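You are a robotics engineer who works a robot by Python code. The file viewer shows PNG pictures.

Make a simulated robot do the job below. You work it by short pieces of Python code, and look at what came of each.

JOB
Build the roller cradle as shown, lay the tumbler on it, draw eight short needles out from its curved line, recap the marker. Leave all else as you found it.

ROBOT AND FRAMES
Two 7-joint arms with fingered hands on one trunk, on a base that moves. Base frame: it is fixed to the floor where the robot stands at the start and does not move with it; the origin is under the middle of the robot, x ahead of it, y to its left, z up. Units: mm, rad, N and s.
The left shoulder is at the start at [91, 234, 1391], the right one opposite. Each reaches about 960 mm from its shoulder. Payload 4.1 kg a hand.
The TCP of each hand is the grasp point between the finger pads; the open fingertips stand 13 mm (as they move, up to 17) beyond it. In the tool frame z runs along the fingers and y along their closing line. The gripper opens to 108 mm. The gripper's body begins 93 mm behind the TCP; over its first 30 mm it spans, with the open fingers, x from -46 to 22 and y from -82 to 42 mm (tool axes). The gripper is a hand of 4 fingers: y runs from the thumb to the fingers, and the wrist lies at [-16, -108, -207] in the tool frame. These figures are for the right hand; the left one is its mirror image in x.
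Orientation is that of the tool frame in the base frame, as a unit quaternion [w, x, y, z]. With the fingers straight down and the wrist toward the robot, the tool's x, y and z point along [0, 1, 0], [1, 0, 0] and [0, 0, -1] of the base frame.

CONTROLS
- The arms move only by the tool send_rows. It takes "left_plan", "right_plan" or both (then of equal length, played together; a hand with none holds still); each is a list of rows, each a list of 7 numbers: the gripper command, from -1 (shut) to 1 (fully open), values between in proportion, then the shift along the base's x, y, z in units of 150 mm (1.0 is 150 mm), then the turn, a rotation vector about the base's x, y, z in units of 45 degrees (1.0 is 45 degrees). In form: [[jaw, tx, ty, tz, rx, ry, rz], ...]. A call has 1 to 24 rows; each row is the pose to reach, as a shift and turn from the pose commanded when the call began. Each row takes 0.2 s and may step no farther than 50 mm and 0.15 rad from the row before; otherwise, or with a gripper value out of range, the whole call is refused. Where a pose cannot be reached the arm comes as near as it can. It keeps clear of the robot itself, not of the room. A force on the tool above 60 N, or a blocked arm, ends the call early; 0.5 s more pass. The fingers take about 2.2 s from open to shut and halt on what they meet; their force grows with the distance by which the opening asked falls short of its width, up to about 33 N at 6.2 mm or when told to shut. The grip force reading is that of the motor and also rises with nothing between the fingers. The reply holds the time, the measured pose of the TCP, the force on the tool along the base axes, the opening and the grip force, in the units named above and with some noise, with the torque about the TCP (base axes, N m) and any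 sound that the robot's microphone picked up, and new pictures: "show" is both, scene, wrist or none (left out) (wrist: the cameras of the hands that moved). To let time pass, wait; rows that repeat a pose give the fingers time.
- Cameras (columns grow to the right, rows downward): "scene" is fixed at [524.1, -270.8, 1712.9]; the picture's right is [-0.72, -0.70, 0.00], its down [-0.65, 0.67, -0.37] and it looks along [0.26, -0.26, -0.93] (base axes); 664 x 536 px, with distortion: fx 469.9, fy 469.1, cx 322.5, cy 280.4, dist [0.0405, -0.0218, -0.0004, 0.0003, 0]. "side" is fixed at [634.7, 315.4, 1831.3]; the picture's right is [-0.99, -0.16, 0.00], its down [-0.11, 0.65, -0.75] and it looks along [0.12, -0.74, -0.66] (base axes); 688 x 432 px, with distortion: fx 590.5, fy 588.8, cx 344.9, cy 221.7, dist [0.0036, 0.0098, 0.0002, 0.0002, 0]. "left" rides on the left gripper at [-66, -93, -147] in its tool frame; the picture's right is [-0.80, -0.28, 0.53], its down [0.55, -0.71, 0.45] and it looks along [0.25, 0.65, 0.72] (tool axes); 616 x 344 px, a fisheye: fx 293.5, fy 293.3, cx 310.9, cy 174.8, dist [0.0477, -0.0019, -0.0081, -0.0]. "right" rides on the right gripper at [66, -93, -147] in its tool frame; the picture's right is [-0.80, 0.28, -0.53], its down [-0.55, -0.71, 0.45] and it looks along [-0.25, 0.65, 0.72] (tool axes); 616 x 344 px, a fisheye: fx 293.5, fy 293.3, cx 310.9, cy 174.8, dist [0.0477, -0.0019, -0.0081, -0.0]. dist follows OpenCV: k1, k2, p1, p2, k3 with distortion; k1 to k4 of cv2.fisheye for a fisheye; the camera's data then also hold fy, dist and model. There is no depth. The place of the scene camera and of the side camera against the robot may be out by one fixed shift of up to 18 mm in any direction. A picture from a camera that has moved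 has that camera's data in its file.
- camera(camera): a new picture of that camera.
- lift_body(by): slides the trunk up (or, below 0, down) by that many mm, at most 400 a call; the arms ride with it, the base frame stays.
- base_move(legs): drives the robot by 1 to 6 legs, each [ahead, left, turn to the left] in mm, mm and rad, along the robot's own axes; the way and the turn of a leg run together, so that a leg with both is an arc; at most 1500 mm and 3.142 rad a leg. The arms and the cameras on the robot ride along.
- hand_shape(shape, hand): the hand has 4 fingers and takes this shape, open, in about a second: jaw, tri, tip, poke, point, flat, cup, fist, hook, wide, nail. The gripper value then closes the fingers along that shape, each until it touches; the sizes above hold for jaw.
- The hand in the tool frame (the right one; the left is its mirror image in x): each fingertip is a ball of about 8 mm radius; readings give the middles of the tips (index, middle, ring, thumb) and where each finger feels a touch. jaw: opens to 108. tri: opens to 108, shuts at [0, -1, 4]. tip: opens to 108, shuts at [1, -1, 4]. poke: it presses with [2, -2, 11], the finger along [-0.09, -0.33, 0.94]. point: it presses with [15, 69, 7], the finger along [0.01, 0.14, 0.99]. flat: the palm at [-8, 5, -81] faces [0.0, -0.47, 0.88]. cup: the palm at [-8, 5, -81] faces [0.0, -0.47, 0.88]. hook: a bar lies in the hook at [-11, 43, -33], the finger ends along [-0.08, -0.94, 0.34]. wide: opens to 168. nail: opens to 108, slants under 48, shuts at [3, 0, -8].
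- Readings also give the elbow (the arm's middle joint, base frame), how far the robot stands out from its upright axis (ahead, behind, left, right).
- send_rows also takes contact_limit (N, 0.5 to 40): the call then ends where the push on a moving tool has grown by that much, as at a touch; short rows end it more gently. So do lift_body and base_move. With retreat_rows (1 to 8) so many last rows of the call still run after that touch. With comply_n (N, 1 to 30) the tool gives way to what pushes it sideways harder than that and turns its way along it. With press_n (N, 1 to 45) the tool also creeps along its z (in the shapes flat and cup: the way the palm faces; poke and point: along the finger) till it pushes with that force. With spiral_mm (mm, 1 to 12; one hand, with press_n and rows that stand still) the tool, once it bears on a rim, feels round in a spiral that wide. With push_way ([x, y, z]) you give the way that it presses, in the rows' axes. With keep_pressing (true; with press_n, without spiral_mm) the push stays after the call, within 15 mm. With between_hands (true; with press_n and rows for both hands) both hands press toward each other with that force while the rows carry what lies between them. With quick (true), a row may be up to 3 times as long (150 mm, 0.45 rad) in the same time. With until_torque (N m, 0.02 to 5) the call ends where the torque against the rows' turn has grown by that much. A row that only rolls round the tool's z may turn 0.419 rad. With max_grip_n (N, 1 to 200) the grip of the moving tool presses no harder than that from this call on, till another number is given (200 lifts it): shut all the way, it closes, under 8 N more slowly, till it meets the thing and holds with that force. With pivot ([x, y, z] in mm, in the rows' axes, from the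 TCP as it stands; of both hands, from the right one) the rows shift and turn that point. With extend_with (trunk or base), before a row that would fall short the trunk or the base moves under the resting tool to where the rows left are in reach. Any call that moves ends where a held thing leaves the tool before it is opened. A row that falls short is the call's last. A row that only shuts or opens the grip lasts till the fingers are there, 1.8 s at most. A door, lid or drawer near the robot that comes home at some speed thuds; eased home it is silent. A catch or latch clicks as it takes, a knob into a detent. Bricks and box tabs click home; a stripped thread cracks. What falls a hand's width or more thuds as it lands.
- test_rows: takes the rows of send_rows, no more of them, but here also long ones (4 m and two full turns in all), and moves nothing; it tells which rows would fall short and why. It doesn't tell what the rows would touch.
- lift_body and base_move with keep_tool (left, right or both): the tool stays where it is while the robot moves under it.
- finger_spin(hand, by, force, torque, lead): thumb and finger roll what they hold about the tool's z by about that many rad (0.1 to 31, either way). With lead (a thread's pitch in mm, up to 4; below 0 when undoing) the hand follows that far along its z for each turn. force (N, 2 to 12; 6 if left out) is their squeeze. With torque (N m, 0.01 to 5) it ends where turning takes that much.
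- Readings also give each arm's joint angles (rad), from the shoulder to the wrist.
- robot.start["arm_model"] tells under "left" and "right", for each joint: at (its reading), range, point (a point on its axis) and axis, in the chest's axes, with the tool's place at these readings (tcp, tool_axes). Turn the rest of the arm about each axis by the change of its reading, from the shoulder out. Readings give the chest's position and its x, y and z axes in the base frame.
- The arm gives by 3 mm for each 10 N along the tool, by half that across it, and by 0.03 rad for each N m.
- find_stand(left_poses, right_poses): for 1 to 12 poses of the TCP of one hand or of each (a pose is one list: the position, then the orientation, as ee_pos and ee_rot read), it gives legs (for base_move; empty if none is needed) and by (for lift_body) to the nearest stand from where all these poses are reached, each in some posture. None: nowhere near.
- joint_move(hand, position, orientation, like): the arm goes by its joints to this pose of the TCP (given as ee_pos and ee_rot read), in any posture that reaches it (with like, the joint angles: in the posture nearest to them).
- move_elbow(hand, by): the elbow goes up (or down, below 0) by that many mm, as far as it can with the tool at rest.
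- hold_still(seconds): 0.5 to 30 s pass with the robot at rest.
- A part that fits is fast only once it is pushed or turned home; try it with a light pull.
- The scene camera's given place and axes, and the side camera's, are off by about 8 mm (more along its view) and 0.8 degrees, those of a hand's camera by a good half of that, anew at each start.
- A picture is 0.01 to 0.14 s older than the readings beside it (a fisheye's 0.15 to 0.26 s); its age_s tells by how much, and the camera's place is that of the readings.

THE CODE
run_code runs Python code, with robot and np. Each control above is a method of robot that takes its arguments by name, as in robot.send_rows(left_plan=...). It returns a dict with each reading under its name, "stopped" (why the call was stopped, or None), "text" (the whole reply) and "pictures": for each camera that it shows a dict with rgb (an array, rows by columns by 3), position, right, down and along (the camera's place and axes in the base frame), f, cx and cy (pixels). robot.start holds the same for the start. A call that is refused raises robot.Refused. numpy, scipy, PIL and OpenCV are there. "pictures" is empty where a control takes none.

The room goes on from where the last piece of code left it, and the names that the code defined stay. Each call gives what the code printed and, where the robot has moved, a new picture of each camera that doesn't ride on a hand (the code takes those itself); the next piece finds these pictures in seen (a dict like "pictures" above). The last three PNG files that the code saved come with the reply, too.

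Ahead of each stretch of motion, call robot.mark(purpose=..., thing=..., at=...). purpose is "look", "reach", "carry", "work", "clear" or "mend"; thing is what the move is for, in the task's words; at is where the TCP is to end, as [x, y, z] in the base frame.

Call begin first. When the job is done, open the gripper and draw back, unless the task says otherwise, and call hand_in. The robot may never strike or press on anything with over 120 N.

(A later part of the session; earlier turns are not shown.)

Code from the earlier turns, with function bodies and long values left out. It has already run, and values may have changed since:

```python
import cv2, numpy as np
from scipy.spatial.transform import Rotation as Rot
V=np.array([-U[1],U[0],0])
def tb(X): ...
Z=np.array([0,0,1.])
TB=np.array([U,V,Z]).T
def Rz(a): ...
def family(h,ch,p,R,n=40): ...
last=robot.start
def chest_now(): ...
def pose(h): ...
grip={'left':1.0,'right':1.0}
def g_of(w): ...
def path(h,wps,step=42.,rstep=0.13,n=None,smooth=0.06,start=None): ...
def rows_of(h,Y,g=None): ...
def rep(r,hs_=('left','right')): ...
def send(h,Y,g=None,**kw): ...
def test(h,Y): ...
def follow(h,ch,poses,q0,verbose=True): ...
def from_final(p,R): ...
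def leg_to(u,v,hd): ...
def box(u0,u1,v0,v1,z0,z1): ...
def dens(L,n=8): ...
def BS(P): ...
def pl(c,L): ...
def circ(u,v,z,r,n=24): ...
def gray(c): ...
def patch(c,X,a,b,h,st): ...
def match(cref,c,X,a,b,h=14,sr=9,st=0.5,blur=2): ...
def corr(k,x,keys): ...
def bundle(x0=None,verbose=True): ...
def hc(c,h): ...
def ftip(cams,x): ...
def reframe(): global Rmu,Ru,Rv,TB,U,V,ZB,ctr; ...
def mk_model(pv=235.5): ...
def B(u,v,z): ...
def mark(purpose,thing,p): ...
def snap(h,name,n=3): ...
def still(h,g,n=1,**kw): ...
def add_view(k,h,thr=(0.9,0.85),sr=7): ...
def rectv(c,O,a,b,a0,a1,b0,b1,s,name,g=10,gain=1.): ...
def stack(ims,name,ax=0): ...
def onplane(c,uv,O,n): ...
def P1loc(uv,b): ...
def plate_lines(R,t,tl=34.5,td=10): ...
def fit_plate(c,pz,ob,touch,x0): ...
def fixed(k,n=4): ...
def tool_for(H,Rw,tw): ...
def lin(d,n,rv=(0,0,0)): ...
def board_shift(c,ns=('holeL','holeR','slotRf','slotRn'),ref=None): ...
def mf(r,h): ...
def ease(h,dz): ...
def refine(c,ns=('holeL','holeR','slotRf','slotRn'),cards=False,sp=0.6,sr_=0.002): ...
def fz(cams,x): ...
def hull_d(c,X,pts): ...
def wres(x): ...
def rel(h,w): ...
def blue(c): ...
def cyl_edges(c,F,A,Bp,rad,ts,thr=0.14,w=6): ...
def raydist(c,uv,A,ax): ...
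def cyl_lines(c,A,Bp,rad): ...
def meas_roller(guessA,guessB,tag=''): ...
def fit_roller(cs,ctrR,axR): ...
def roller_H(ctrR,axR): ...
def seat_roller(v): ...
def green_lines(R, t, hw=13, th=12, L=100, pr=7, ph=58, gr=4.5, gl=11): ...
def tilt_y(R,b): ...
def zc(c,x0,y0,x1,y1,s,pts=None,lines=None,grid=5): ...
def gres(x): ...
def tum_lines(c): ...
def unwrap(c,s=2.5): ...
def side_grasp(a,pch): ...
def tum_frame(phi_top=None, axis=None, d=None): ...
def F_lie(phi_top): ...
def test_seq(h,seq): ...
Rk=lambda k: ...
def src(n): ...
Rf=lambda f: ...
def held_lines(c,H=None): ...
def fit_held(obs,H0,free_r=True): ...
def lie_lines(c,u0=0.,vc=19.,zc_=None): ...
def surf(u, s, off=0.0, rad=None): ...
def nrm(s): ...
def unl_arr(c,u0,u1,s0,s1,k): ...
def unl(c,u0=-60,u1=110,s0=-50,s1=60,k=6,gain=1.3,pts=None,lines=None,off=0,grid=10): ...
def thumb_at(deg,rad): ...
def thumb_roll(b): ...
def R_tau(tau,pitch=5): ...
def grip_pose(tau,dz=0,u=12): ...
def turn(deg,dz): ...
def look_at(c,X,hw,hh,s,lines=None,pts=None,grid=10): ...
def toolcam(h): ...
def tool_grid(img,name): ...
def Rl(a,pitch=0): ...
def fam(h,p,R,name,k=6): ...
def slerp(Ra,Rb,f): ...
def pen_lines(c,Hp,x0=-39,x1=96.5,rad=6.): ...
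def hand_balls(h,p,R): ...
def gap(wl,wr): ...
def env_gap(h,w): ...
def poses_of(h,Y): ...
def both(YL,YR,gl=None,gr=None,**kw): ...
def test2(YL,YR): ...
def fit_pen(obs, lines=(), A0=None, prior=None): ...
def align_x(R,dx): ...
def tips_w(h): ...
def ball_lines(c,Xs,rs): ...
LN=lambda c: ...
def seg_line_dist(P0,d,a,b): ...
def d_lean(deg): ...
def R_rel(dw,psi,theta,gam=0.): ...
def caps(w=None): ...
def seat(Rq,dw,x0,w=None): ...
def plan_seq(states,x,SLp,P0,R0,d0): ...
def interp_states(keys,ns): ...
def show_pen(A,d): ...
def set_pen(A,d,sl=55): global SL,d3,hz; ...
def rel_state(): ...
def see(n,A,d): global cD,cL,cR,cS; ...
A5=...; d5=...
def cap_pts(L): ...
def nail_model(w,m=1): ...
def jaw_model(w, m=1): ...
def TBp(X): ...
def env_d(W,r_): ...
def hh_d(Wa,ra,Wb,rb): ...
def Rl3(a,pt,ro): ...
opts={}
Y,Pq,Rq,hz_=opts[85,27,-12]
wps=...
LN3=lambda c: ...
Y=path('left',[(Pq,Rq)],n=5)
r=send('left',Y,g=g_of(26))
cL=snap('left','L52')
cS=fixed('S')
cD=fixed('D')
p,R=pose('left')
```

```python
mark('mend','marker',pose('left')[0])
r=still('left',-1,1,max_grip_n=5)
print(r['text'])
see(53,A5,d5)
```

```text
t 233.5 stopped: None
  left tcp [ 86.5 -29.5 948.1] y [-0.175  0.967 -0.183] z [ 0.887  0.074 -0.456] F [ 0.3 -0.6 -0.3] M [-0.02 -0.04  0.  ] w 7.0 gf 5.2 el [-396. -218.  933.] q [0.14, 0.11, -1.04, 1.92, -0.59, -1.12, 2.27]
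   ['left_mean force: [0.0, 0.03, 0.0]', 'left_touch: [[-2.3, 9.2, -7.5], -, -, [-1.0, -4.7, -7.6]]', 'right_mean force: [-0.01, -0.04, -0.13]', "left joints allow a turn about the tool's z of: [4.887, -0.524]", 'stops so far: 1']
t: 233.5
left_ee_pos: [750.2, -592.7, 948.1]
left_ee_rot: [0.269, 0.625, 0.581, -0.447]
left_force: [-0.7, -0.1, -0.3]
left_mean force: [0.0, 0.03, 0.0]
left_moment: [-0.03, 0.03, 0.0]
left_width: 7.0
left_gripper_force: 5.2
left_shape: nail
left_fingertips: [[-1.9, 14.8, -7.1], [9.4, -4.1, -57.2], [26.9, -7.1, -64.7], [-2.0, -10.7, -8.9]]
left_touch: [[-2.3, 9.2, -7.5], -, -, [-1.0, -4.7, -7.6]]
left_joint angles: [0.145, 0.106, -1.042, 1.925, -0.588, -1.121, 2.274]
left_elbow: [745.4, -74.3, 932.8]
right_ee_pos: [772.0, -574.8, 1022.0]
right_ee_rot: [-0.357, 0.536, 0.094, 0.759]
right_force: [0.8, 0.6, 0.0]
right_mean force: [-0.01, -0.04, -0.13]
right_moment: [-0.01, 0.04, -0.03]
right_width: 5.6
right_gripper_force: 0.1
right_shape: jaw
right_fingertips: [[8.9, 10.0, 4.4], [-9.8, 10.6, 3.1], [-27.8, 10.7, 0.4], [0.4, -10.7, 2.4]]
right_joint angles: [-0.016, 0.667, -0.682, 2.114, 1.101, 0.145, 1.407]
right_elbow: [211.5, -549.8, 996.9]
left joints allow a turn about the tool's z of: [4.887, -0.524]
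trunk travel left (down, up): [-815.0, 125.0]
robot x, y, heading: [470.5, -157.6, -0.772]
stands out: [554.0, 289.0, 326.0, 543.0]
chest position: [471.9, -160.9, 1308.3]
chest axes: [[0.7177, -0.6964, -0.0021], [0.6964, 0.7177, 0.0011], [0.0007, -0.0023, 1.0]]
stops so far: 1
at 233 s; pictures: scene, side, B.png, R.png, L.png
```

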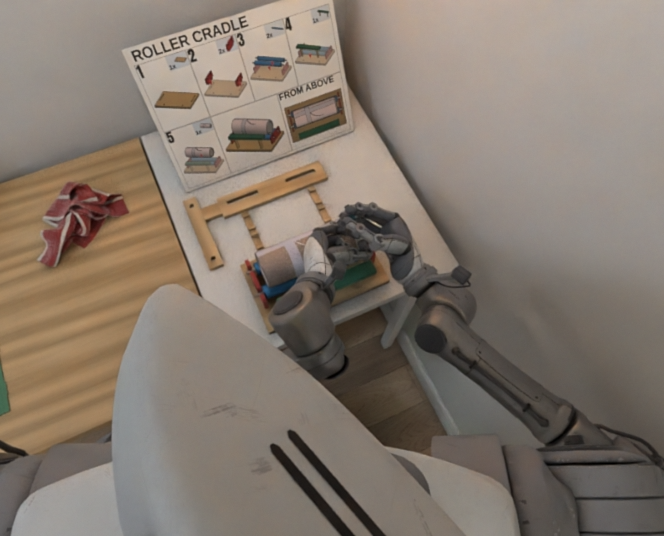

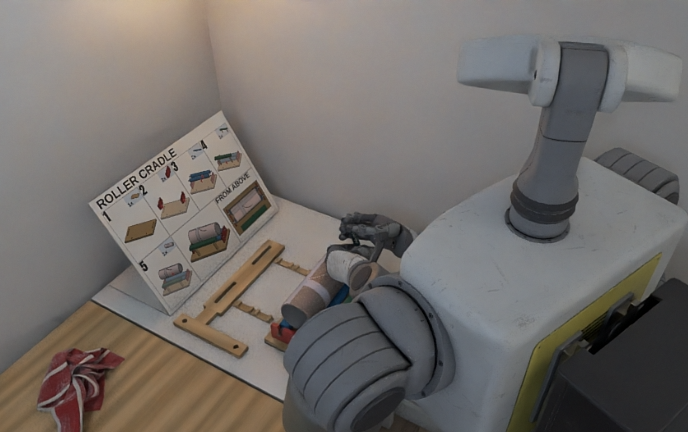

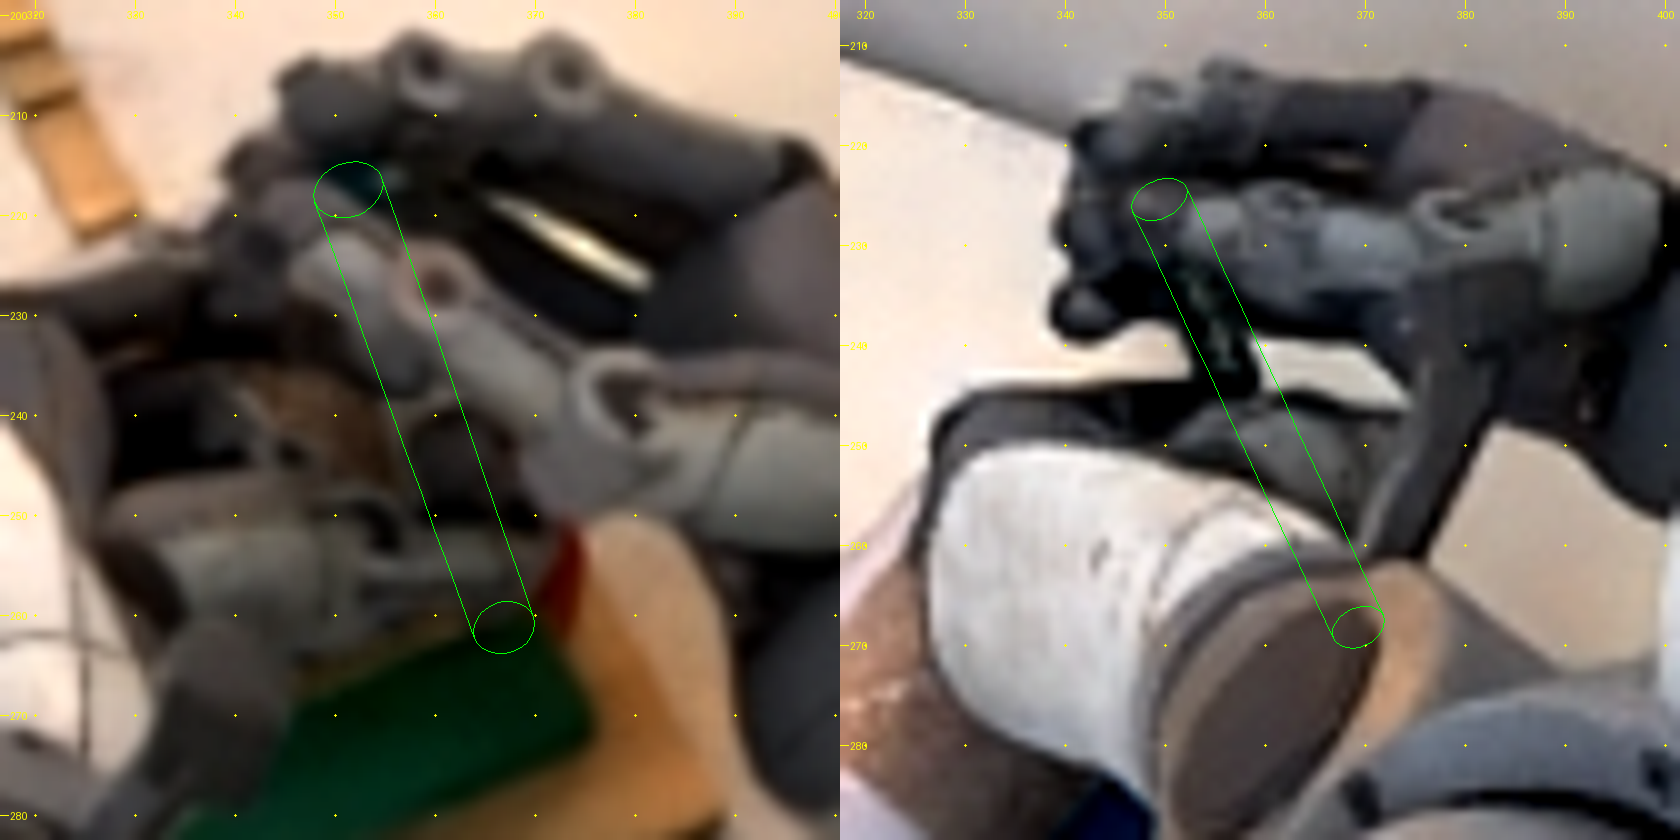

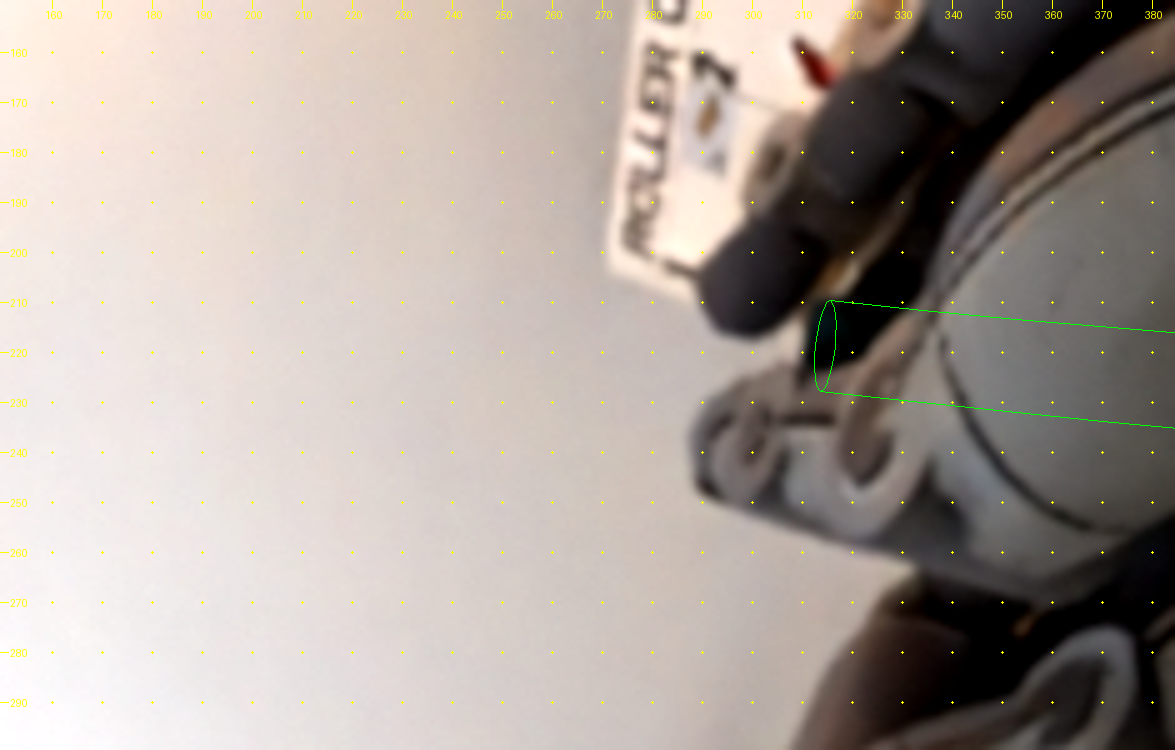

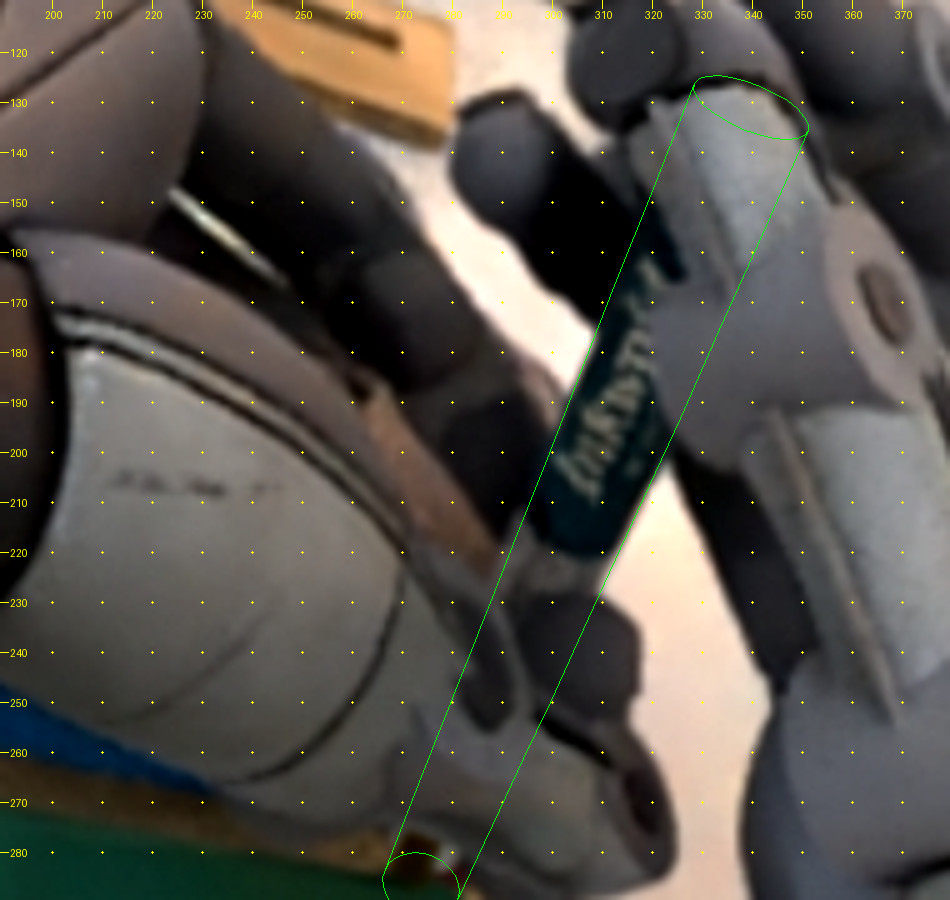

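```python
for h in ('left','right'):
    m=robot.start['arm_model'][h]
    print(h,[ (j.get('range')) for j in m['joints']] if 'joints' in m else m)
show_pen(A5,d5)
```

```text
left {'at': [1.38195, 0.38589, -1.38195, 1.37427, -2.34555, 1.25542, -1.72945], 'range': [[-1.15192, 2.96706], [-0.40143, 2.56563], [-2.56563, 2.56563], [0.03491, 2.51327], [-2.86234, 2.86234], [-2.00713, 2.00713], [-3.00197, 3.00197]], 'point': [[65.5, 168.1, 0.2], [86.8, 236.5, 17.1], [199.2, 252.2, -0.2], [465.4, 257.8, -44.5], [527.4, 168.9, -64.5], [545.2, -52.3, -137.8], [578.6, -52.4, -181.5]], 'axis': [[0.001, -0.9559, -0.2938], [0.1846, -0.2886, 0.9395], [-0.9791, -0.137, 0.1503], [-0.1653, 0.1056, -0.9806], [-0.3074, 0.9392, 0.1529], [0.7852, 0.1596, 0.5983], [-0.6063, 0.0022, 0.7952]], 'slides': [False, False, False, False, False, False, False], 'tcp': [654.6, -69.1, -344.1], 'tool_axes': [[0.0001, 1.0, -0.0028], [1.0, -0.0001, 0.0057], [0.0057, -0.0028, -1.0]]}
right {'at': [-0.23719, 0.56688, 0.3002, 2.17922, 0.6531, -1.35717, 0.04346], 'range': [[-1.15192, 2.96706], [-0.40143, 2.56563], [-2.56563, 2.56563], [0.03491, 2.51327], [-2.86234, 2.86234], [-2.00713, 2.00713], [-3.00197, 3.00197]], 'point': [[65.5, -163.2, 0.8], [60.3, -236.7, 1.5], [34.6, -297.6, -92.4], [4.5, -449.7, -313.3], [111.4, -464.6, -290.7], [316.8, -519.9, -193.8], [350.1, -520.0, -237.6]], 'axis': [[-0.001, -0.9548, 0.2972], [-0.9728, 0.0698, 0.2211], [-0.2239, -0.5304, -0.8176], [-0.2302, -0.7864, 0.5732], [0.905, 0.0435, 0.4231], [0.0346, -0.999, 0.0288], [0.6061, -0.002, -0.7954]], 'slides': [False, False, False, False, False, False, False], 'tcp': [426.1, -504.2, -400.3], 'tool_axes': [[0.0, 1.0, -0.0024], [1.0, 0.0, 0.0054], [0.0054, -0.0024, -1.0]]}
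0 [  66.8  -11.9 1018.8] 50 [ 75.6 -25.6 971.5] 98.5 [ 84.2 -38.9 925.7] 135.5 [ 90.7 -49.1 890.7] 
R: 0 [-0.6  6.1 -3.1] 68 [-51.5  10.9 -47.9] 98.5 [-74.3  13.  -68. ] 110 [-82.9  13.8 -75.6] 135.5 [-102.    15.6  -92.4] 
L: 0 [-57.4   7.6 -48.3] 20 [-41.1   5.1 -37. ] 30 [-33.    3.9 -31.3] 40 [-24.9   2.6 -25.7] 50 [-16.7   1.4 -20. ] 60 [ -8.6   0.2 -14.3] 68 [-2.1 -0.8 -9.8] 98.5 [22.8 -4.6  7.5] 
d [ 0.176 -0.275 -0.945] lean 19.1 dL [ 0.81 -0.12  0.57] gL [ 0.31  0.92 -0.25] dR [-0.75  0.07 -0.66] gR [-0.53  0.53  0.66]
at 233 s; pictures: none, as the robot has not moved
```

```python
ch=chest_now()
pL,RL=pose('left'); pR,RR=pose('right')
dL=RL.T@d5; print(dL)
def dvec(a,e):
    a,e=np.radians([a,e]); return TB@np.array([np.cos(e)*np.cos(a),np.cos(e)*np.sin(a),-np.sin(e)])
def Rz_roll(z,ro):
    # tool z given (base); roll 0: y horizontal & pointing away from robot (+V side); roll about z
    y=np.cross(Z,z); y/=np.linalg.norm(y)
    if y@V<0: y=-y
    R=np.array([np.cross(y,z),y,z]).T
    return R@Rot.from_rotvec([0,0,np.radians(ro)]).as_matrix()
def min_rot(a,b):
    v=np.cross(a,b); s=np.linalg.norm(v); return Rot.from_rotvec(v/s*np.arctan2(s,a@b)).as_matrix() if s>1e-9 else np.eye(3)
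qL=np.array(last['left_joint angles']); qR=np.array(last['right_joint angles'])
def ang(R1,R2): return np.degrees(np.linalg.norm(Rot.from_matrix(R1@R2.T).as_rotvec()))
for M_,a,e in [((-90,0,1070),-10,35),((-90,0,1070),0,45),((-90,0,1070),-15,45),((-90,0,1050),-15,25)]:
    d=dvec(a,e); M=B(*M_)
    RL1=min_rot(d5,d)@RL; pL1=M-RL1@np.array([0,2,-7.5])
    print('=====',M_,a,e,'left turn',ang(RL1,RL).round(),'L y',(TB.T@RL1[:,1]).round(2),'z',(TB.T@RL1[:,2]).round(2))
    q=follow('left',ch,[('nail',pL1,RL1)],qL)
    for ro in (-60,-30,0,30):
        R2=Rz_roll(d,ro); p2=M+d*3
        follow('left',ch,[(f'  chuck{ro} turn {ang(R2,RL1):.0f}',p2,R2)],q)
    for ro in (-40,-20,0,20,40):
        R1=Rz_roll(-d,ro); p1=M+d*51
        follow('right',ch,[(f'R{ro} turn {ang(R1,RR):.0f}',p1,R1)],qR)
```

```text
[ 0.81441288 -0.12347155  0.56699773]
===== (-90, 0, 1070) -10 35 left turn 44.0 L y [-0.2   0.93 -0.3 ] z [0.93 0.28 0.24]
  nail 0.0 0.0 [-0.32  0.17 -0.67  2.16 -1.04 -0.39  2.91] el [-492. -365.  940.] fore [-217. -186.  987.] wr [-247. -163. 1040.]
    chuck-60 turn 65 54.4 42.4 [ 0.5   0.5  -0.67  2.48  0.66 -1.98  2.77] el [-467.  -33. 1021.] fore [-208.  -83. 1221.] wr [-204.  -21. 1238.]
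    chuck-30 turn 56 64.7 64.5 [ 0.35  0.57 -0.79  2.48  0.24 -1.68  2.25] el [-515.  -74. 1004.] fore [-226. -105. 1162.] wr [-234.  -47. 1191.]
    chuck0 turn 60 29.5 29.5 [ 0.46  0.95 -1.14  2.48 -0.15 -1.07  2.29] el [-609.  -23. 1104.] fore [-287. -103. 1109.] wr [-279.  -64. 1161.]
    chuck30 turn 76 0.0 0.0 [ 0.44  1.07 -1.16  2.34 -0.6  -0.55  2.29] el [-642.  -29. 1134.] fore [-318.  -59. 1068.] wr [-308.  -48. 1131.]
  R-40 turn 49 0.0 0.0 [ 0.34  0.42 -1.14  1.53  0.57  1.16  1.34] el [ 195. -390.  973.] fore [   8. -140.  860.] wr [  59. -100.  855.]
  R-20 turn 33 0.0 0.0 [ 0.34  0.53 -1.18  1.71  0.69  0.91  1.51] el [ 231. -408.  990.] fore [  24. -169.  890.] wr [  72. -126.  879.]
  R0 turn 24 0.0 0.0 [ 0.38  0.65 -1.22  1.86  0.82  0.7   1.69] el [ 269. -413. 1017.] fore [  45. -186.  925.] wr [  90. -142.  909.]
  R20 turn 29 0.0 0.0 [ 0.48  0.77 -1.3   1.96  0.94  0.54  1.92] el [ 308. -400. 1057.] fore [  70. -192.  957.] wr [ 112. -144.  940.]
  R40 turn 43 0.1 0.0 [ 0.68  0.87 -1.49  2.01  0.99  0.5   2.25] el [ 343. -364. 1115.] fore [  97. -186.  982.] wr [ 134. -134.  969.]
===== (-90, 0, 1070) 0 45 left turn 38.0 L y [-0.29  0.95 -0.12] z [0.94 0.31 0.14]
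  nail 0.1 0.1 [-0.26  0.26 -0.72  2.14 -1.23 -0.5   2.95] el [-514. -331.  940.] fore [-222. -178.  978.] wr [-243. -167. 1039.]
    chuck-60 turn 71 144.1 144.1 [ 0.36 -0.37 -0.26  2.31 -0.76 -1.98  1.4 ] el [-215. -219.  985.] fore [-134.  -71. 1270.] wr [-197.  -57. 1277.]
    chuck-30 turn 58 35.9 35.9 [ 0.26 -0.01 -0.66  2.48 -0.23 -1.98  1.74] el [-338. -185.  945.] fore [-163. -150. 1224.] wr [-202. -100. 1240.]
    chuck0 turn 57 51.1 51.1 [ 0.33  0.56 -0.94  2.48 -0.12 -1.61  1.89] el [-514.  -83.  997.] fore [-219. -139. 1137.] wr [-230.  -90. 1179.]
    chuck30 turn 69 13.2 13.2 [ 0.48  0.96 -1.2   2.48 -0.34 -1.03  1.96] el [-607.  -20. 1106.] fore [-287. -110. 1103.] wr [-281.  -80. 1160.]
  R-40 turn 49 0.1 0.0 [ 0.41  0.32 -1.2   1.36  0.6   1.35  1.55] el [ 168. -352.  972.] fore [ -16. -113.  835.] wr [ 35. -72. 830.]
  R-20 turn 38 0.1 0.0 [ 0.43  0.45 -1.27  1.53  0.68  1.13  1.74] el [ 213. -366.  990.] fore [   8. -140.  858.] wr [ 56. -96. 851.]
  R0 turn 35 0.1 0.0 [ 0.5   0.58 -1.36  1.66  0.75  0.96  1.97] el [ 257. -363. 1021.] fore [  38. -156.  884.] wr [  81. -108.  876.]
  R20 turn 42 0.1 0.0 [ 0.62  0.68 -1.49  1.74  0.79  0.86  2.25] el [ 296. -344. 1064.] fore [  69. -159.  907.] wr [ 108. -107.  903.]
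  R40 turn 56 0.2 0.0 [ 0.8   0.75 -1.67  1.76  0.78  0.85  2.58] el [ 321. -309. 1116.] fore [ 101. -150.  925.] wr [133. -93. 928.]
===== (-90, 0, 1070) -15 45 left turn 33.0 L y [-0.21  0.94 -0.27] z [0.97 0.24 0.07]
  nail 0.0 0.0 [-0.21  0.32 -0.78  2.28 -0.79 -0.66  2.65] el [-527. -305.  941.] fore [-228. -187. 1022.] wr [-258. -154. 1070.]
    chuck-60 turn 64 45.5 33.0 [ 0.71  0.64 -0.82  2.48  0.85 -1.98  2.88] el [-469.   33. 1092.] fore [-197.  -81. 1244.] wr [-177.  -22. 1263.]
    chuck-30 turn 56 59.9 39.0 [ 0.35  0.31 -0.65  2.48  0.23 -1.98  1.9 ] el [-430. -102.  970.] fore [-196. -110. 1205.] wr [-212.  -50. 1225.]
    chuck0 turn 61 52.8 52.8 [ 0.59  0.97 -1.15  2.48  0.07 -1.18  2.13] el [-594.    7. 1131.] fore [-275.  -83. 1135.] wr [-263.  -40. 1183.]
    chuck30 turn 78 0.0 0.0 [ 0.61  1.13 -1.26  2.42 -0.27 -0.61  2.01] el [-632.    4. 1175.] fore [-313.  -57. 1107.] wr [-298.  -33. 1166.]
  R-40 turn 51 0.0 0.0 [ 0.28  0.29 -1.1   1.45  0.59  1.28  1.32] el [ 144. -392.  952.] fore [ -41. -139.  842.] wr [  12. -102.  830.]
  R-20 turn 35 0.0 0.0 [ 0.27  0.4  -1.15  1.63  0.7   1.04  1.49] el [ 182. -413.  963.] fore [ -23. -170.  869.] wr [  26. -131.  851.]
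  R0 turn 26 0.0 0.0 [ 0.3   0.53 -1.2   1.78  0.82  0.83  1.68] el [ 224. -422.  983.] fore [   2. -190.  898.] wr [  47. -149.  876.]
  R20 turn 30 0.0 0.0 [ 0.38  0.65 -1.27  1.89  0.92  0.67  1.92] el [ 269. -413. 1016.] fore [  32. -199.  926.] wr [  73. -155.  903.]
  R40 turn 44 0.1 0.0 [ 0.54  0.76 -1.41  1.95  0.97  0.61  2.23] el [ 311. -383. 1064.] fore [  62. -197.  947.] wr [ 101. -148.  928.]
===== (-90, 0, 1050) -15 25 left turn 52.0 L y [-0.11  0.89 -0.44] z [0.89 0.29 0.35]
  nail 0.0 0.0 [-0.4   0.07 -0.61  2.1  -0.95 -0.22  2.95] el [-466. -403.  945.] fore [-213. -190.  969.] wr [-248. -161. 1015.]
    chuck-60 turn 63 54.5 43.9 [ 0.46  0.79 -0.79  2.48  0.68 -1.47  2.78] el [-562.  -23. 1068.] fore [-253.  -67. 1179.] wr [-246.   -5. 1197.]
    chuck-30 turn 55 30.2 30.2 [ 0.48  0.97 -1.1   2.48  0.14 -1.07  2.63] el [-611.  -19. 1111.] fore [-287.  -91. 1119.] wr [-276.  -42. 1161.]
    chuck0 turn 62 0.0 0.0 [ 0.38  1.02 -1.15  2.37 -0.37 -0.66  2.52] el [-639.  -43. 1111.] fore [-313.  -83. 1064.] wr [-303.  -55. 1122.]
    chuck30 turn 79 0.1 0.1 [ 0.18  0.91 -0.82  2.1  -1.09 -0.09  2.72] el [-643.  -99. 1064.] fore [-327.  -13. 1011.] wr [-319.  -27. 1075.]
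  R-40 turn 50 0.0 0.0 [ 0.3   0.5  -1.12  1.62  0.54  1.02  1.21] el [ 217. -415.  980.] fore [  32. -162.  870.] wr [  84. -122.  867.]
  R-20 turn 32 0.0 0.0 [ 0.28  0.59 -1.13  1.81  0.7   0.75  1.36] el [ 244. -436.  994.] fore [  41. -189.  906.] wr [  90. -148.  894.]
  R0 turn 19 0.0 0.0 [ 0.29  0.69 -1.12  1.96  0.88  0.49  1.5 ] el [ 272. -447. 1014.] fore [  56. -205.  947.] wr [ 101. -163.  926.]
  R20 turn 21 0.0 0.0 [ 0.34  0.77 -1.11  2.08  1.09  0.25  1.64] el [ 300. -446. 1040.] fore [  75. -207.  990.] wr [ 117. -166.  961.]
  R40 turn 37 0.1 0.1 [ 0.52  0.89 -1.21  2.15  1.39  0.14  1.76] el [ 342. -412. 1096.] fore [  99. -196. 1030.] wr [ 135. -157.  993.]
at 233 s; pictures: none, as the robot has not moved
```

```python
def best_post(h,p,R,qref=None,n=60,umax=170):
    Q,el,mar=family(h,ch,p,R,n=n)
    if not len(Q): return None
    ok=(mar>0.12)&(Q[:,1]>0.15)&(el[:,0]<umax)
    if qref is not None: ok&=(np.abs(Q[:,4]-qref[4])<2.0)&(np.abs(Q[:,6]-qref[6])<2.2)
    if not ok.any(): return None
    Q,el,mar=Q[ok],el[ok],mar[ok]
    c=np.abs(Q[:,1]-0.45)*0.5-np.minimum(mar,0.5)-np.minimum(np.abs(Q[:,5]),0.7)*0.7
    i=np.argmin(c); return Q[i],el[i],mar[i]
def W(model,p,R): return p+model[0]@R.T, model[1]
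print('hand-over 1')
for M_ in [(-70,20,1090)]:
  for a,e in [(-10,35),(-25,35),(-10,45),(-25,45),(-40,40)]:
    d=dvec(a,e); M=B(*M_)
    RL1=min_rot(d5,d)@RL; pL1=M-RL1@np.array([0,2,-7.5])
    b=best_post('left',pL1,RL1,qL)
    print('==',M_,a,e,'L',None if b is None else (b[0].round(2).tolist(),b[1].round().tolist()))
    for ro in (-25,0,25):
        R1=Rz_roll(-d,ro); p1=M+d*51
        b=best_post('right',p1,R1,qR); wr=W(jaw_model(30),p1,R1); wl=W(nail_model(9),pL1,RL1)
        print('   R',ro,None if b is None else (b[0].round(2).tolist(),b[1].round().tolist()),'env',np.round(env_d(*wr)),'hh',round(hh_d(*wr,*wl)))
print('hand-over 2')
for M_ in [(-90,50,1050),(-60,70,1050)]:
  for a,e in [(0,0),(0,15),(-15,10),(12,10)]:
    d=dvec(a,e); M=B(*M_); print('==',M_,a,e)
    for ro in (-40,-15,10,35):
        R2=Rz_roll(d,ro); p2=M+d*3; b=best_post('left',p2,R2,qL)
        R1=Rz_roll(-d,ro); p1=M+d*51; b2=best_post('right',p1,R1,qR)
        print('  ',ro,'L',None if b is None else (b[0].round(2).tolist()),'R',None if b2 is None else (b2[0].round(2).tolist(),b2[1].round().tolist()),np.round(env_d(*W(jaw_model(30),p1,R1)))[:2])
```

```text
hand-over 1
== (-70, 20, 1090) -10 35 L None
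   R -25 ([0.18, 0.32, -0.82, 1.57, 0.19, 0.85, 1.87], [151.0, -429.0, 948.0]) env [ 13. -32.  36. 164.] hh 33
   R 0 ([0.04, 0.23, -0.29, 1.85, 2.27, -0.69, 0.2], [116.0, -464.0, 936.0]) env [ 32.   6.  72. 142.] hh 31
   R 25 ([0.07, 0.32, -0.33, 1.98, 1.9, -0.71, 0.94], [148.0, -466.0, 945.0]) env [ 39.  43. 111. 114.] hh 30
== (-70, 20, 1090) -25 35 L ([-0.15, 0.2, -0.71, 2.35, -0.41, -0.76, 2.47], [-481.0, -298.0, 930.0])
   R -25 ([0.15, 0.4, -0.94, 1.77, 0.63, 0.81, 1.29], [170.0, -452.0, 953.0]) env [ 36.  -2.  39. 200.] hh 34
   R 0 ([0.03, 0.38, -0.8, 1.9, 0.43, 0.41, 1.8], [148.0, -494.0, 945.0]) env [ 45.  33.  82. 184.] hh 32
   R 25 ([-0.07, 0.28, -0.42, 2.13, 1.6, -0.42, 1.04], [111.0, -514.0, 936.0]) env [ 45.  58. 121. 158.] hh 30
== (-70, 20, 1090) -10 45 L ([-0.16, 0.21, -0.74, 2.24, -0.78, -0.65, 2.55], [-483.0, -304.0, 931.0])
   R -25 ([0.27, 0.34, -1.0, 1.54, 0.53, 1.02, 1.68], [165.0, -402.0, 958.0]) env [ -5. -48.   8. 200.] hh 33
   R 0 ([0.16, 0.36, -0.86, 1.64, 0.21, 0.71, 2.28], [160.0, -442.0, 950.0]) env [ 11. -19.  39. 172.] hh 31
   R 25 ([0.09, 0.32, -0.39, 1.84, 2.28, -0.67, 0.66], [152.0, -459.0, 946.0]) env [ 21.   4.  73. 139.] hh 30
== (-70, 20, 1090) -25 45 L ([-0.04, 0.34, -0.8, 2.37, -0.49, -0.9, 2.52], [-510.0, -240.0, 940.0])
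   R -25 ([0.22, 0.35, -1.05, 1.66, 0.74, 1.04, 1.28], [161.0, -420.0, 953.0]) env [ 14. -27.   9. 234.] hh 34
   R 0 ([0.13, 0.4, -0.95, 1.83, 0.72, 0.66, 1.64], [168.0, -462.0, 952.0]) env [ 27.   4.  46. 213.] hh 32
   R 25 ([-0.1, 0.16, -0.33, 1.99, 2.0, -0.54, 0.69], [68.0, -505.0, 928.0]) env [ 28.  28.  81. 181.] hh 30
== (-70, 20, 1090) -40 40 L None
   R -25 ([0.19, 0.38, -1.08, 1.8, 0.92, 1.05, 0.86], [165.0, -439.0, 952.0]) env [ 42.   5.  30. 259.] hh 32
   R 0 ([0.06, 0.4, -0.95, 2.0, 1.08, 0.65, 1.06], [157.0, -488.0, 948.0]) env [ 43.  33.  75. 248.] hh 33
   R 25 ([-0.17, 0.19, -0.7, 1.98, 0.1, 0.16, 2.26], [54.0, -538.0, 930.0]) env [ 45.  51. 115. 223.] hh 31
hand-over 2
== (-90, 50, 1050) 0 0
   -40 L [0.02, 0.56, -0.65, 2.39, 0.13, -0.87, 2.53] R ([0.33, 0.27, -0.27, 1.62, 2.24, -1.01, -0.51], [168.0, -365.0, 968.0]) [30. 53.]
   -15 L [-0.08, 0.48, -0.64, 2.26, -0.2, -0.53, 2.31] R ([0.27, 0.3, -0.3, 1.84, 1.83, -0.87, 0.19], [170.0, -391.0, 962.0]) [61. 82.]
   10 L [-0.15, 0.37, -0.52, 2.02, -0.78, -0.06, 2.45] R ([0.25, 0.22, -0.25, 1.97, 1.4, -1.08, 0.86], [140.0, -387.0, 952.0]) [ 82. 121.]
   35 L [-0.18, 0.18, -0.36, 1.89, -0.65, 0.36, 1.88] R ([0.32, 0.27, -0.3, 2.02, 1.27, -1.26, 1.39], [166.0, -365.0, 967.0]) [ 77. 136.]
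== (-90, 50, 1050) 0 15
   -40 L None R ([0.35, 0.25, -0.69, 1.23, -0.24, 1.09, 1.97], [149.0, -353.0, 965.0]) [-27.  -8.]
   -15 L [0.01, 0.49, -0.66, 2.39, -0.07, -0.94, 2.1] R ([0.26, 0.29, -0.34, 1.66, 2.24, -0.85, -0.08], [164.0, -392.0, 959.0]) [ 6. 17.]
   10 L [-0.08, 0.46, -0.61, 2.27, -0.19, -0.51, 1.78] R ([0.21, 0.21, -0.25, 1.83, 1.7, -0.97, 0.7], [131.0, -400.0, 947.0]) [35. 60.]
   35 L [-0.08, 0.48, -0.51, 2.01, -0.85, 0.03, 2.15] R ([0.28, 0.29, -0.31, 1.89, 1.54, -1.09, 1.26], [166.0, -385.0, 962.0]) [42. 96.]
== (-90, 50, 1050) -15 10
   -40 L [0.35, 0.97, -0.88, 2.39, 0.37, -0.75, 2.63] R ([0.23, 0.35, -0.76, 1.54, -0.08, 0.75, 1.67], [169.0, -415.0, 957.0]) [ 15. -11.]
   -15 L [-0.02, 0.45, -0.42, 2.37, 0.54, -0.83, 1.61] R ([0.05, 0.17, -0.27, 1.95, 1.78, -0.67, 0.12], [98.0, -452.0, 932.0]) [45. 30.]
   10 L [-0.1, 0.27, -0.25, 2.31, 0.91, -0.7, 0.8] R ([0.07, 0.26, -0.39, 2.08, 1.28, -0.67, 0.97], [127.0, -458.0, 939.0]) [52. 75.]
   35 L [0.01, 0.55, -0.53, 1.9, -0.53, 0.33, 2.0] R ([0.14, 0.31, -0.42, 2.14, 1.1, -0.9, 1.57], [154.0, -439.0, 948.0]) [50. 97.]
== (-90, 50, 1050) 12 10
   -40 L None R ([0.48, 0.2, -0.61, 1.02, -0.45, 1.32, 2.17], [145.0, -301.0, 985.0]) [-5. 47.]
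   -15 L [-0.06, 0.36, -0.71, 2.33, -0.42, -0.93, 2.31] R ([0.37, 0.2, -0.22, 1.53, 2.08, -1.16, 0.05], [149.0, -339.0, 969.0]) [21. 59.]
   10 L [-0.15, 0.35, -0.64, 2.17, -0.73, -0.49, 2.21] R ([0.37, 0.24, -0.24, 1.68, 1.79, -1.17, 0.65], [159.0, -345.0, 971.0]) [52. 96.]
   35 L [-0.23, 0.16, -0.41, 2.01, -0.93, 0.06, 1.97] R ([0.41, 0.19, -0.2, 1.73, 1.56, -1.41, 1.16], [150.0, -324.0, 976.0]) [ 64. 130.]
== (-60, 70, 1050) 0 0
   -40 L [0.08, 0.45, -0.61, 2.32, 0.18, -0.92, 2.44] R ([0.38, 0.25, -0.19, 1.51, 2.23, -1.11, -0.5], [168.0, -344.0, 975.0]) [48. 79.]
   -15 L [0.0, 0.43, -0.65, 2.19, -0.19, -0.56, 2.31] R ([0.31, 0.28, -0.22, 1.74, 1.86, -0.96, 0.16], [169.0, -371.0, 967.0]) [ 68. 100.]
   10 L [-0.06, 0.34, -0.54, 1.95, -0.77, -0.09, 2.45] R ([0.31, 0.27, -0.22, 1.88, 1.49, -1.07, 0.82], [165.0, -370.0, 965.0]) [ 85. 133.]
   35 L [-0.09, 0.17, -0.41, 1.84, -0.53, 0.3, 1.76] R ([0.37, 0.25, -0.21, 1.92, 1.31, -1.33, 1.32], [164.0, -346.0, 973.0]) [ 83. 148.]
== (-60, 70, 1050) 0 15
   -40 L [0.18, 0.38, -0.59, 2.38, 0.19, -1.34, 2.33] R ([0.36, 0.17, -0.16, 1.31, 2.44, -1.2, -0.63], [137.0, -337.0, 966.0]) [-4. 27.]
   -15 L [0.09, 0.44, -0.66, 2.31, -0.06, -0.95, 2.1] R ([0.31, 0.27, -0.26, 1.56, 2.23, -0.93, -0.06], [165.0, -372.0, 965.0]) [15. 41.]
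   10 L [0.04, 0.49, -0.68, 2.17, -0.31, -0.51, 1.98] R ([0.27, 0.24, -0.21, 1.74, 1.77, -1.0, 0.66], [152.0, -380.0, 958.0]) [38. 77.]
   35 L [0.0, 0.44, -0.58, 1.99, -0.53, -0.06, 1.82] R ([0.31, 0.2, -0.16, 1.79, 1.53, -1.26, 1.2], [143.0, -359.0, 960.0]) [ 50. 108.]
== (-60, 70, 1050) -15 10
   -40 L [0.17, 0.42, -0.42, 2.33, 0.61, -1.2, 2.03] R ([0.26, 0.33, -0.68, 1.44, -0.15, 0.82, 1.77], [169.0, -397.0, 960.0]) [11.  9.]
   -15 L [0.09, 0.47, -0.5, 2.28, 0.48, -0.79, 1.71] R ([0.12, 0.22, -0.24, 1.86, 1.88, -0.68, 0.08], [127.0, -433.0, 940.0]) [37. 37.]
   10 L [-0.02, 0.22, -0.27, 2.23, 0.86, -0.7, 0.82] R ([0.15, 0.35, -0.39, 2.01, 1.4, -0.61, 0.94], [168.0, -441.0, 953.0]) [54. 80.]
   35 L [0.04, 0.3, -0.29, 1.74, -1.07, 0.56, 2.43] R ([0.19, 0.32, -0.34, 2.06, 1.2, -0.93, 1.5], [165.0, -422.0, 954.0]) [ 51. 105.]
== (-60, 70, 1050) 12 10
   -40 L [0.2, 0.46, -0.79, 2.35, -0.12, -1.28, 2.73] R ([0.53, 0.19, -0.2, 1.13, 2.42, -1.39, -0.57], [160.0, -283.0, 1000.0]) [25. 80.]
   -15 L [0.13, 0.49, -0.85, 2.24, -0.48, -0.99, 2.58] R ([0.44, 0.2, -0.16, 1.41, 2.09, -1.23, 0.03], [156.0, -316.0, 982.0]) [43. 89.]
   10 L [0.01, 0.42, -0.73, 2.08, -0.83, -0.58, 2.43] R ([0.41, 0.15, -0.09, 1.57, 1.73, -1.33, 0.63], [138.0, -318.0, 975.0]) [ 63. 119.]
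   35 L None R ([0.48, 0.23, -0.17, 1.62, 1.62, -1.43, 1.1], [169.0, -306.0, 992.0]) [ 74. 145.]
at 233 s; pictures: none, as the robot has not moved
```

```python
M1=B(-70,20,1090); d1=dvec(-20,38)
RL1=min_rot(d5,d1)@RL; pL1=M1-RL1@np.array([0,2,-7.5])
# pen in left frame
AL=np.array([-1.5,2.2,-7.5])-dL*70
def pen_balls(p,R,AL=AL,dL=dL):
    s=np.linspace(4,131.5,30); return p+(AL+s[:,None]*dL)@R.T,np.full(30,6.5)
YL=path('left',[(pL+TB@np.array([-16,0,26]),RL),(pL+TB@np.array([-70,12,70]),slerp(RL,RL1,0.25)),(pL1,RL1)],step=26,rstep=0.09)
wr=W(jaw_model(40),pR,RR)
for p,R in [(pL,RL)]+poses_of('left',YL):
    wl=W(nail_model(9),p,R); pb=pen_balls(p,R)
    print(tb(p).round(),'L-R',round(hh_d(*wl,*wr),1),'pen-R',round(hh_d(*pb,*wr),1),'L env',np.round(env_d(*wl))[:2],'pen env',np.round(env_d(*pb))[:2])
test('left',YL)
follow('left',ch,[('M1',pL1,RL1)],qL)
for ro in (25,35,45):
    R1=Rz_roll(-d1,ro)
    for off in (100,51):
        p1=M1+d1*off; b=best_post('right',p1,R1,qR); print(ro,off,b,np.round(env_d(*W(jaw_model(108),p1,R1))))
```

```text
[ 86. -30. 948.] L-R 11.2 pen-R 6.7 L env [ 9. 45.] pen env [20. -0.]
[ 82. -29. 956.] L-R 7.6 pen-R 8.8 L env [16. 53.] pen env [22.  8.]
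[ 69. -29. 973.] L-R 2.1 pen-R 11.7 L env [30. 68.] pen env [28. 24.]
[ 50. -25. 990.] L-R 8.3 pen-R 11.7 L env [44. 83.] pen env [36. 43.]
[  30.  -21. 1007.] L-R 11.2 pen-R 20.9 L env [57. 97.] pen env [45. 60.]
[  13.  -15. 1022.] L-R 25.1 pen-R 30.3 L env [ 68. 110.] pen env [56. 77.]
[  -3.   -9. 1036.] L-R 42.5 pen-R 35.8 L env [ 77. 116.] pen env [67. 94.]
[ -17.   -2. 1049.] L-R 61.2 pen-R 37.6 L env [ 86. 123.] pen env [ 80. 110.]
[ -31.    5. 1063.] L-R 80.6 pen-R 42.7 L env [ 95. 131.] pen env [ 93. 128.]
[ -46.   12. 1076.] L-R 100.5 pen-R 53.9 L env [102. 139.] pen env [108. 145.]
[ -57.   17. 1087.] L-R 116.5 pen-R 65.8 L env [109. 147.] pen env [121. 160.]
[ -62.   20. 1092.] L-R 123.5 pen-R 71.6 L env [112. 150.] pen env [127. 166.]
test: every row is in reach
  M1 0.0 0.0 [-0.13  0.26 -0.76  2.3  -0.61 -0.72  2.62] el [-496. -283.  933.] fore [-207. -169. 1050.] wr [-242. -130. 1089.]
25 100 (array([-0.0551848 ,  0.2994046 , -0.27917683,  1.95414911,  2.02937403, -0.64254848,  0.7320308 ]), array([ 125.14970218, -510.64387567,  939.46386509]), np.float64(0.5591208902066471)) [ 15.  21.  80. 112.]
25 51 (array([-0.06391357,  0.18760776, -0.3094368 ,  2.04990372,  1.75389896, -0.62253585,  0.93432961]), array([  84.57290136, -497.07025004,  929.86014827]), np.float64(0.4633662790262658)) [ 37.  44. 104. 149.]
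35 100 (array([-0.01674633,  0.38412247, -0.33078226,  1.98245429,  1.97645265, -0.63054203,  0.96800777]), array([ 157.91407456, -508.32811575,  949.66913005]), np.float64(0.530815712451433)) [ 19.  27.  92. 100.]
35 51 (array([-0.0552344 ,  0.17283802, -0.28253194,  2.07507491,  1.62502522, -0.73837953,  1.20139032]), array([  81.66010523, -491.6991632 ,  929.16475022]), np.float64(0.43819508744813884)) [ 39.  52. 117. 136.]
45 100 (array([ 0.00618668,  0.40532147, -0.32783308,  1.9977605 ,  1.89261856, -0.70691565,  1.21071889]), array([ 168.4502977 , -502.74588505,  953.24438467]), np.float64(0.5155095002308656)) [ 23.  33. 102.  87.]
45 51 (array([ 0.01867612,  0.33036673, -0.37707116,  2.0870006 ,  1.66356045, -0.66787723,  1.40205554]), array([ 144.02388785, -487.29189019,  943.5651056 ]), np.float64(0.4262694017919211)) [ 42.  60. 128. 123.]
at 233 s; pictures: scene, side
```

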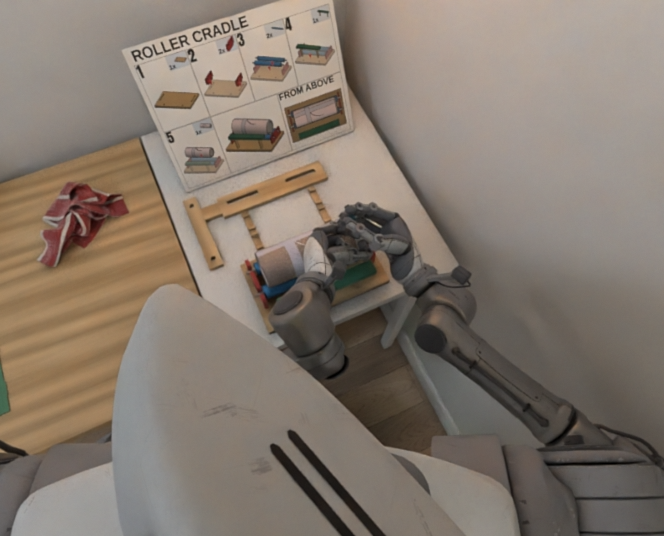

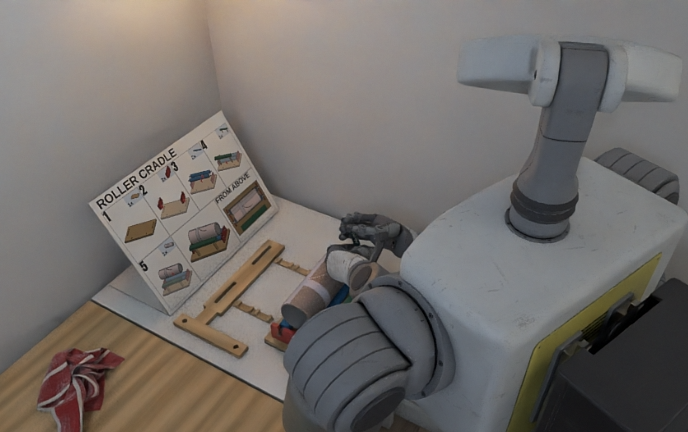

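```python
M1=B(-70,20,1110); d1=dvec(-20,36)
RL1=min_rot(d5,d1)@RL; pL1=M1-RL1@np.array([0,2,-7.5])
YL=path('left',[(pL+TB@np.array([-20,4,10]),RL),(pL+TB@np.array([-75,20,48]),slerp(RL,RL1,0.2)),(pL1,RL1)],step=26,rstep=0.09,smooth=0.04)
wr=W(jaw_model(36),pR,RR)
for p,R in [(pL,RL)]+poses_of('left',YL):
    wl=W(nail_model(9),p,R); pb=pen_balls(p,R)
    print(tb(p).round(),'L-R',round(hh_d(*wl,*wr),1),'pen-R',round(hh_d(*pb,*wr),1),'L env',np.round(env_d(*wl))[:2],'pen env',np.round(env_d(*pb))[:2])
test('left',YL)
follow('left',ch,[('M1',pL1,RL1)],qL)
```

```text
[ 86. -30. 948.] L-R 10.9 pen-R 5.0 L env [ 9. 45.] pen env [20. -0.]
[ 79. -28. 952.] L-R 12.1 pen-R 5.0 L env [12. 50.] pen env [19.  4.]
[ 62. -24. 961.] L-R 12.2 pen-R 8.9 L env [18. 59.] pen env [19. 14.]
[ 42. -19. 975.] L-R 17.1 pen-R 19.7 L env [28. 71.] pen env [21. 29.]
[ 23. -13. 988.] L-R 28.2 pen-R 32.7 L env [38. 84.] pen env [26. 44.]
[   7.   -8. 1004.] L-R 35.0 pen-R 41.3 L env [50. 96.] pen env [36. 61.]
[  -5.   -3. 1021.] L-R 44.6 pen-R 42.4 L env [ 63. 106.] pen env [51. 80.]
[ -16.    1. 1039.] L-R 58.6 pen-R 43.3 L env [ 77. 117.] pen env [ 68. 100.]
[ -27.    6. 1057.] L-R 75.3 pen-R 42.6 L env [ 91. 128.] pen env [ 86. 121.]
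[ -38.   10. 1074.] L-R 93.4 pen-R 47.9 L env [102. 140.] pen env [105. 141.]
[ -50.   15. 1092.] L-R 112.3 pen-R 59.8 L env [114. 152.] pen env [125. 162.]
[ -59.   18. 1106.] L-R 127.9 pen-R 72.7 L env [124. 162.] pen env [141. 179.]
[ -63.   20. 1112.] L-R 134.7 pen-R 78.9 L env [128. 166.] pen env [148. 187.]
test: every row is in reach
  M1 0.0 0.0 [-0.11  0.24 -0.76  2.34 -0.57 -0.77  2.6 ] el [-487. -278.  931.] fore [-205. -170. 1069.] wr [-242. -130. 1105.]
at 233 s; pictures: scene, side
```

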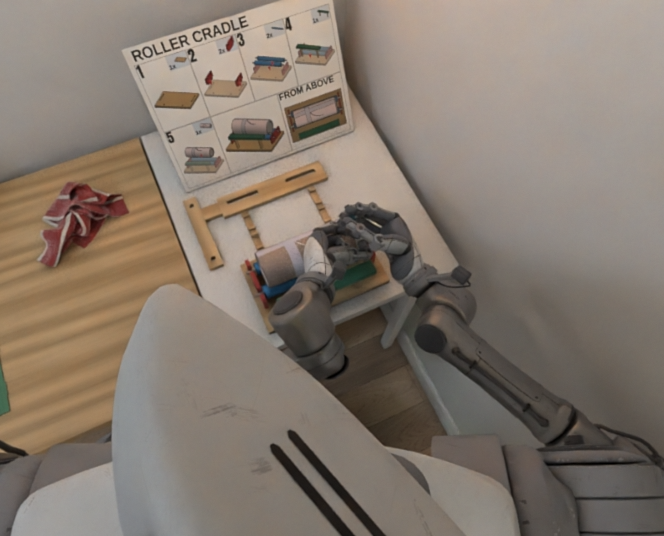

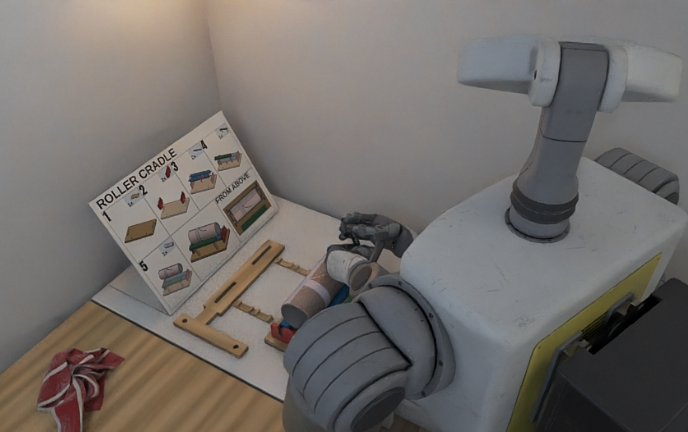

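```python
mark('clear','marker',pose('right')[0])
r=still('right',g_of(42),1)
print(r['left_touch'],r['left_width'])
if r['left_width']>4:
    mark('carry','marker',pL1)
    r=send('left',YL,-1)
    cL=snap('left','L54'); cR=snap('right','R54'); cS=fixed('S'); cD=fixed('D')
    p,R=pose('left'); A=p+R@AL; d=R@dL
    LN3=lambda c: cyl_lines(c,A,A+d*135.5,6); X=A+d*70
    stack([look_at(cS,X,60,60,7,lines=LN3(cS)),look_at(cD,X,60,60,7,lines=LN3(cD))],'B.png',1)
    look_at(cR,X,90,70,6,lines=LN3(cR)).save('R.png'); zc(cL,190,110,380,290,5,lines=LN3(cL),grid=10).save('L.png')
```

```text
t 234.6 stopped: None
  right tcp [  62.   -15.5 1022. ] y [ 0.451  0.86  -0.24 ] z [-0.757  0.511  0.408] F [ 0.4 -0.4 -0.7] M [ 0.   -0.03 -0.03] w 40.9 gf 0.0 el [ 238. -548.  997.] q [-0.02, 0.67, -0.68, 2.11, 1.1, 0.14, 1.41]
   ['left_mean force: [0.22, 0.09, 0.1]', 'left_touch: [[-2.7, 8.0, -7.6], -, -, [-0.9, -5.4, -8.3]]', 'right_mean force: [-0.19, -0.03, 0.02]', "right joints allow a turn about the tool's z of: [3.142, -6.283]", 'stops so far: 1']
[[-2.7, 8.0, -7.6], None, None, [-0.9, -5.4, -8.3]] 7.4
t 237.4 stopped: None
  left tcp [ -63.    21.1 1112.1] y [-0.144  0.904 -0.403] z [0.959 0.228 0.169] F [ 0.2  0.8 -0.1] M [ 0.02  0.01 -0.01] w 7.4 gf 5.0 el [-488. -278.  929.] q [-0.11, 0.25, -0.77, 2.35, -0.59, -0.78, 2.62]
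   ['left_touch: [[-2.5, 8.1, -7.5], -, -, [-1.1, -5.3, -7.6]]', "left joints allow a turn about the tool's z of: [0.524, -0.524]", 'stops so far: 1']
at 237 s; pictures: scene, side, B.png, R.png, L.png
```

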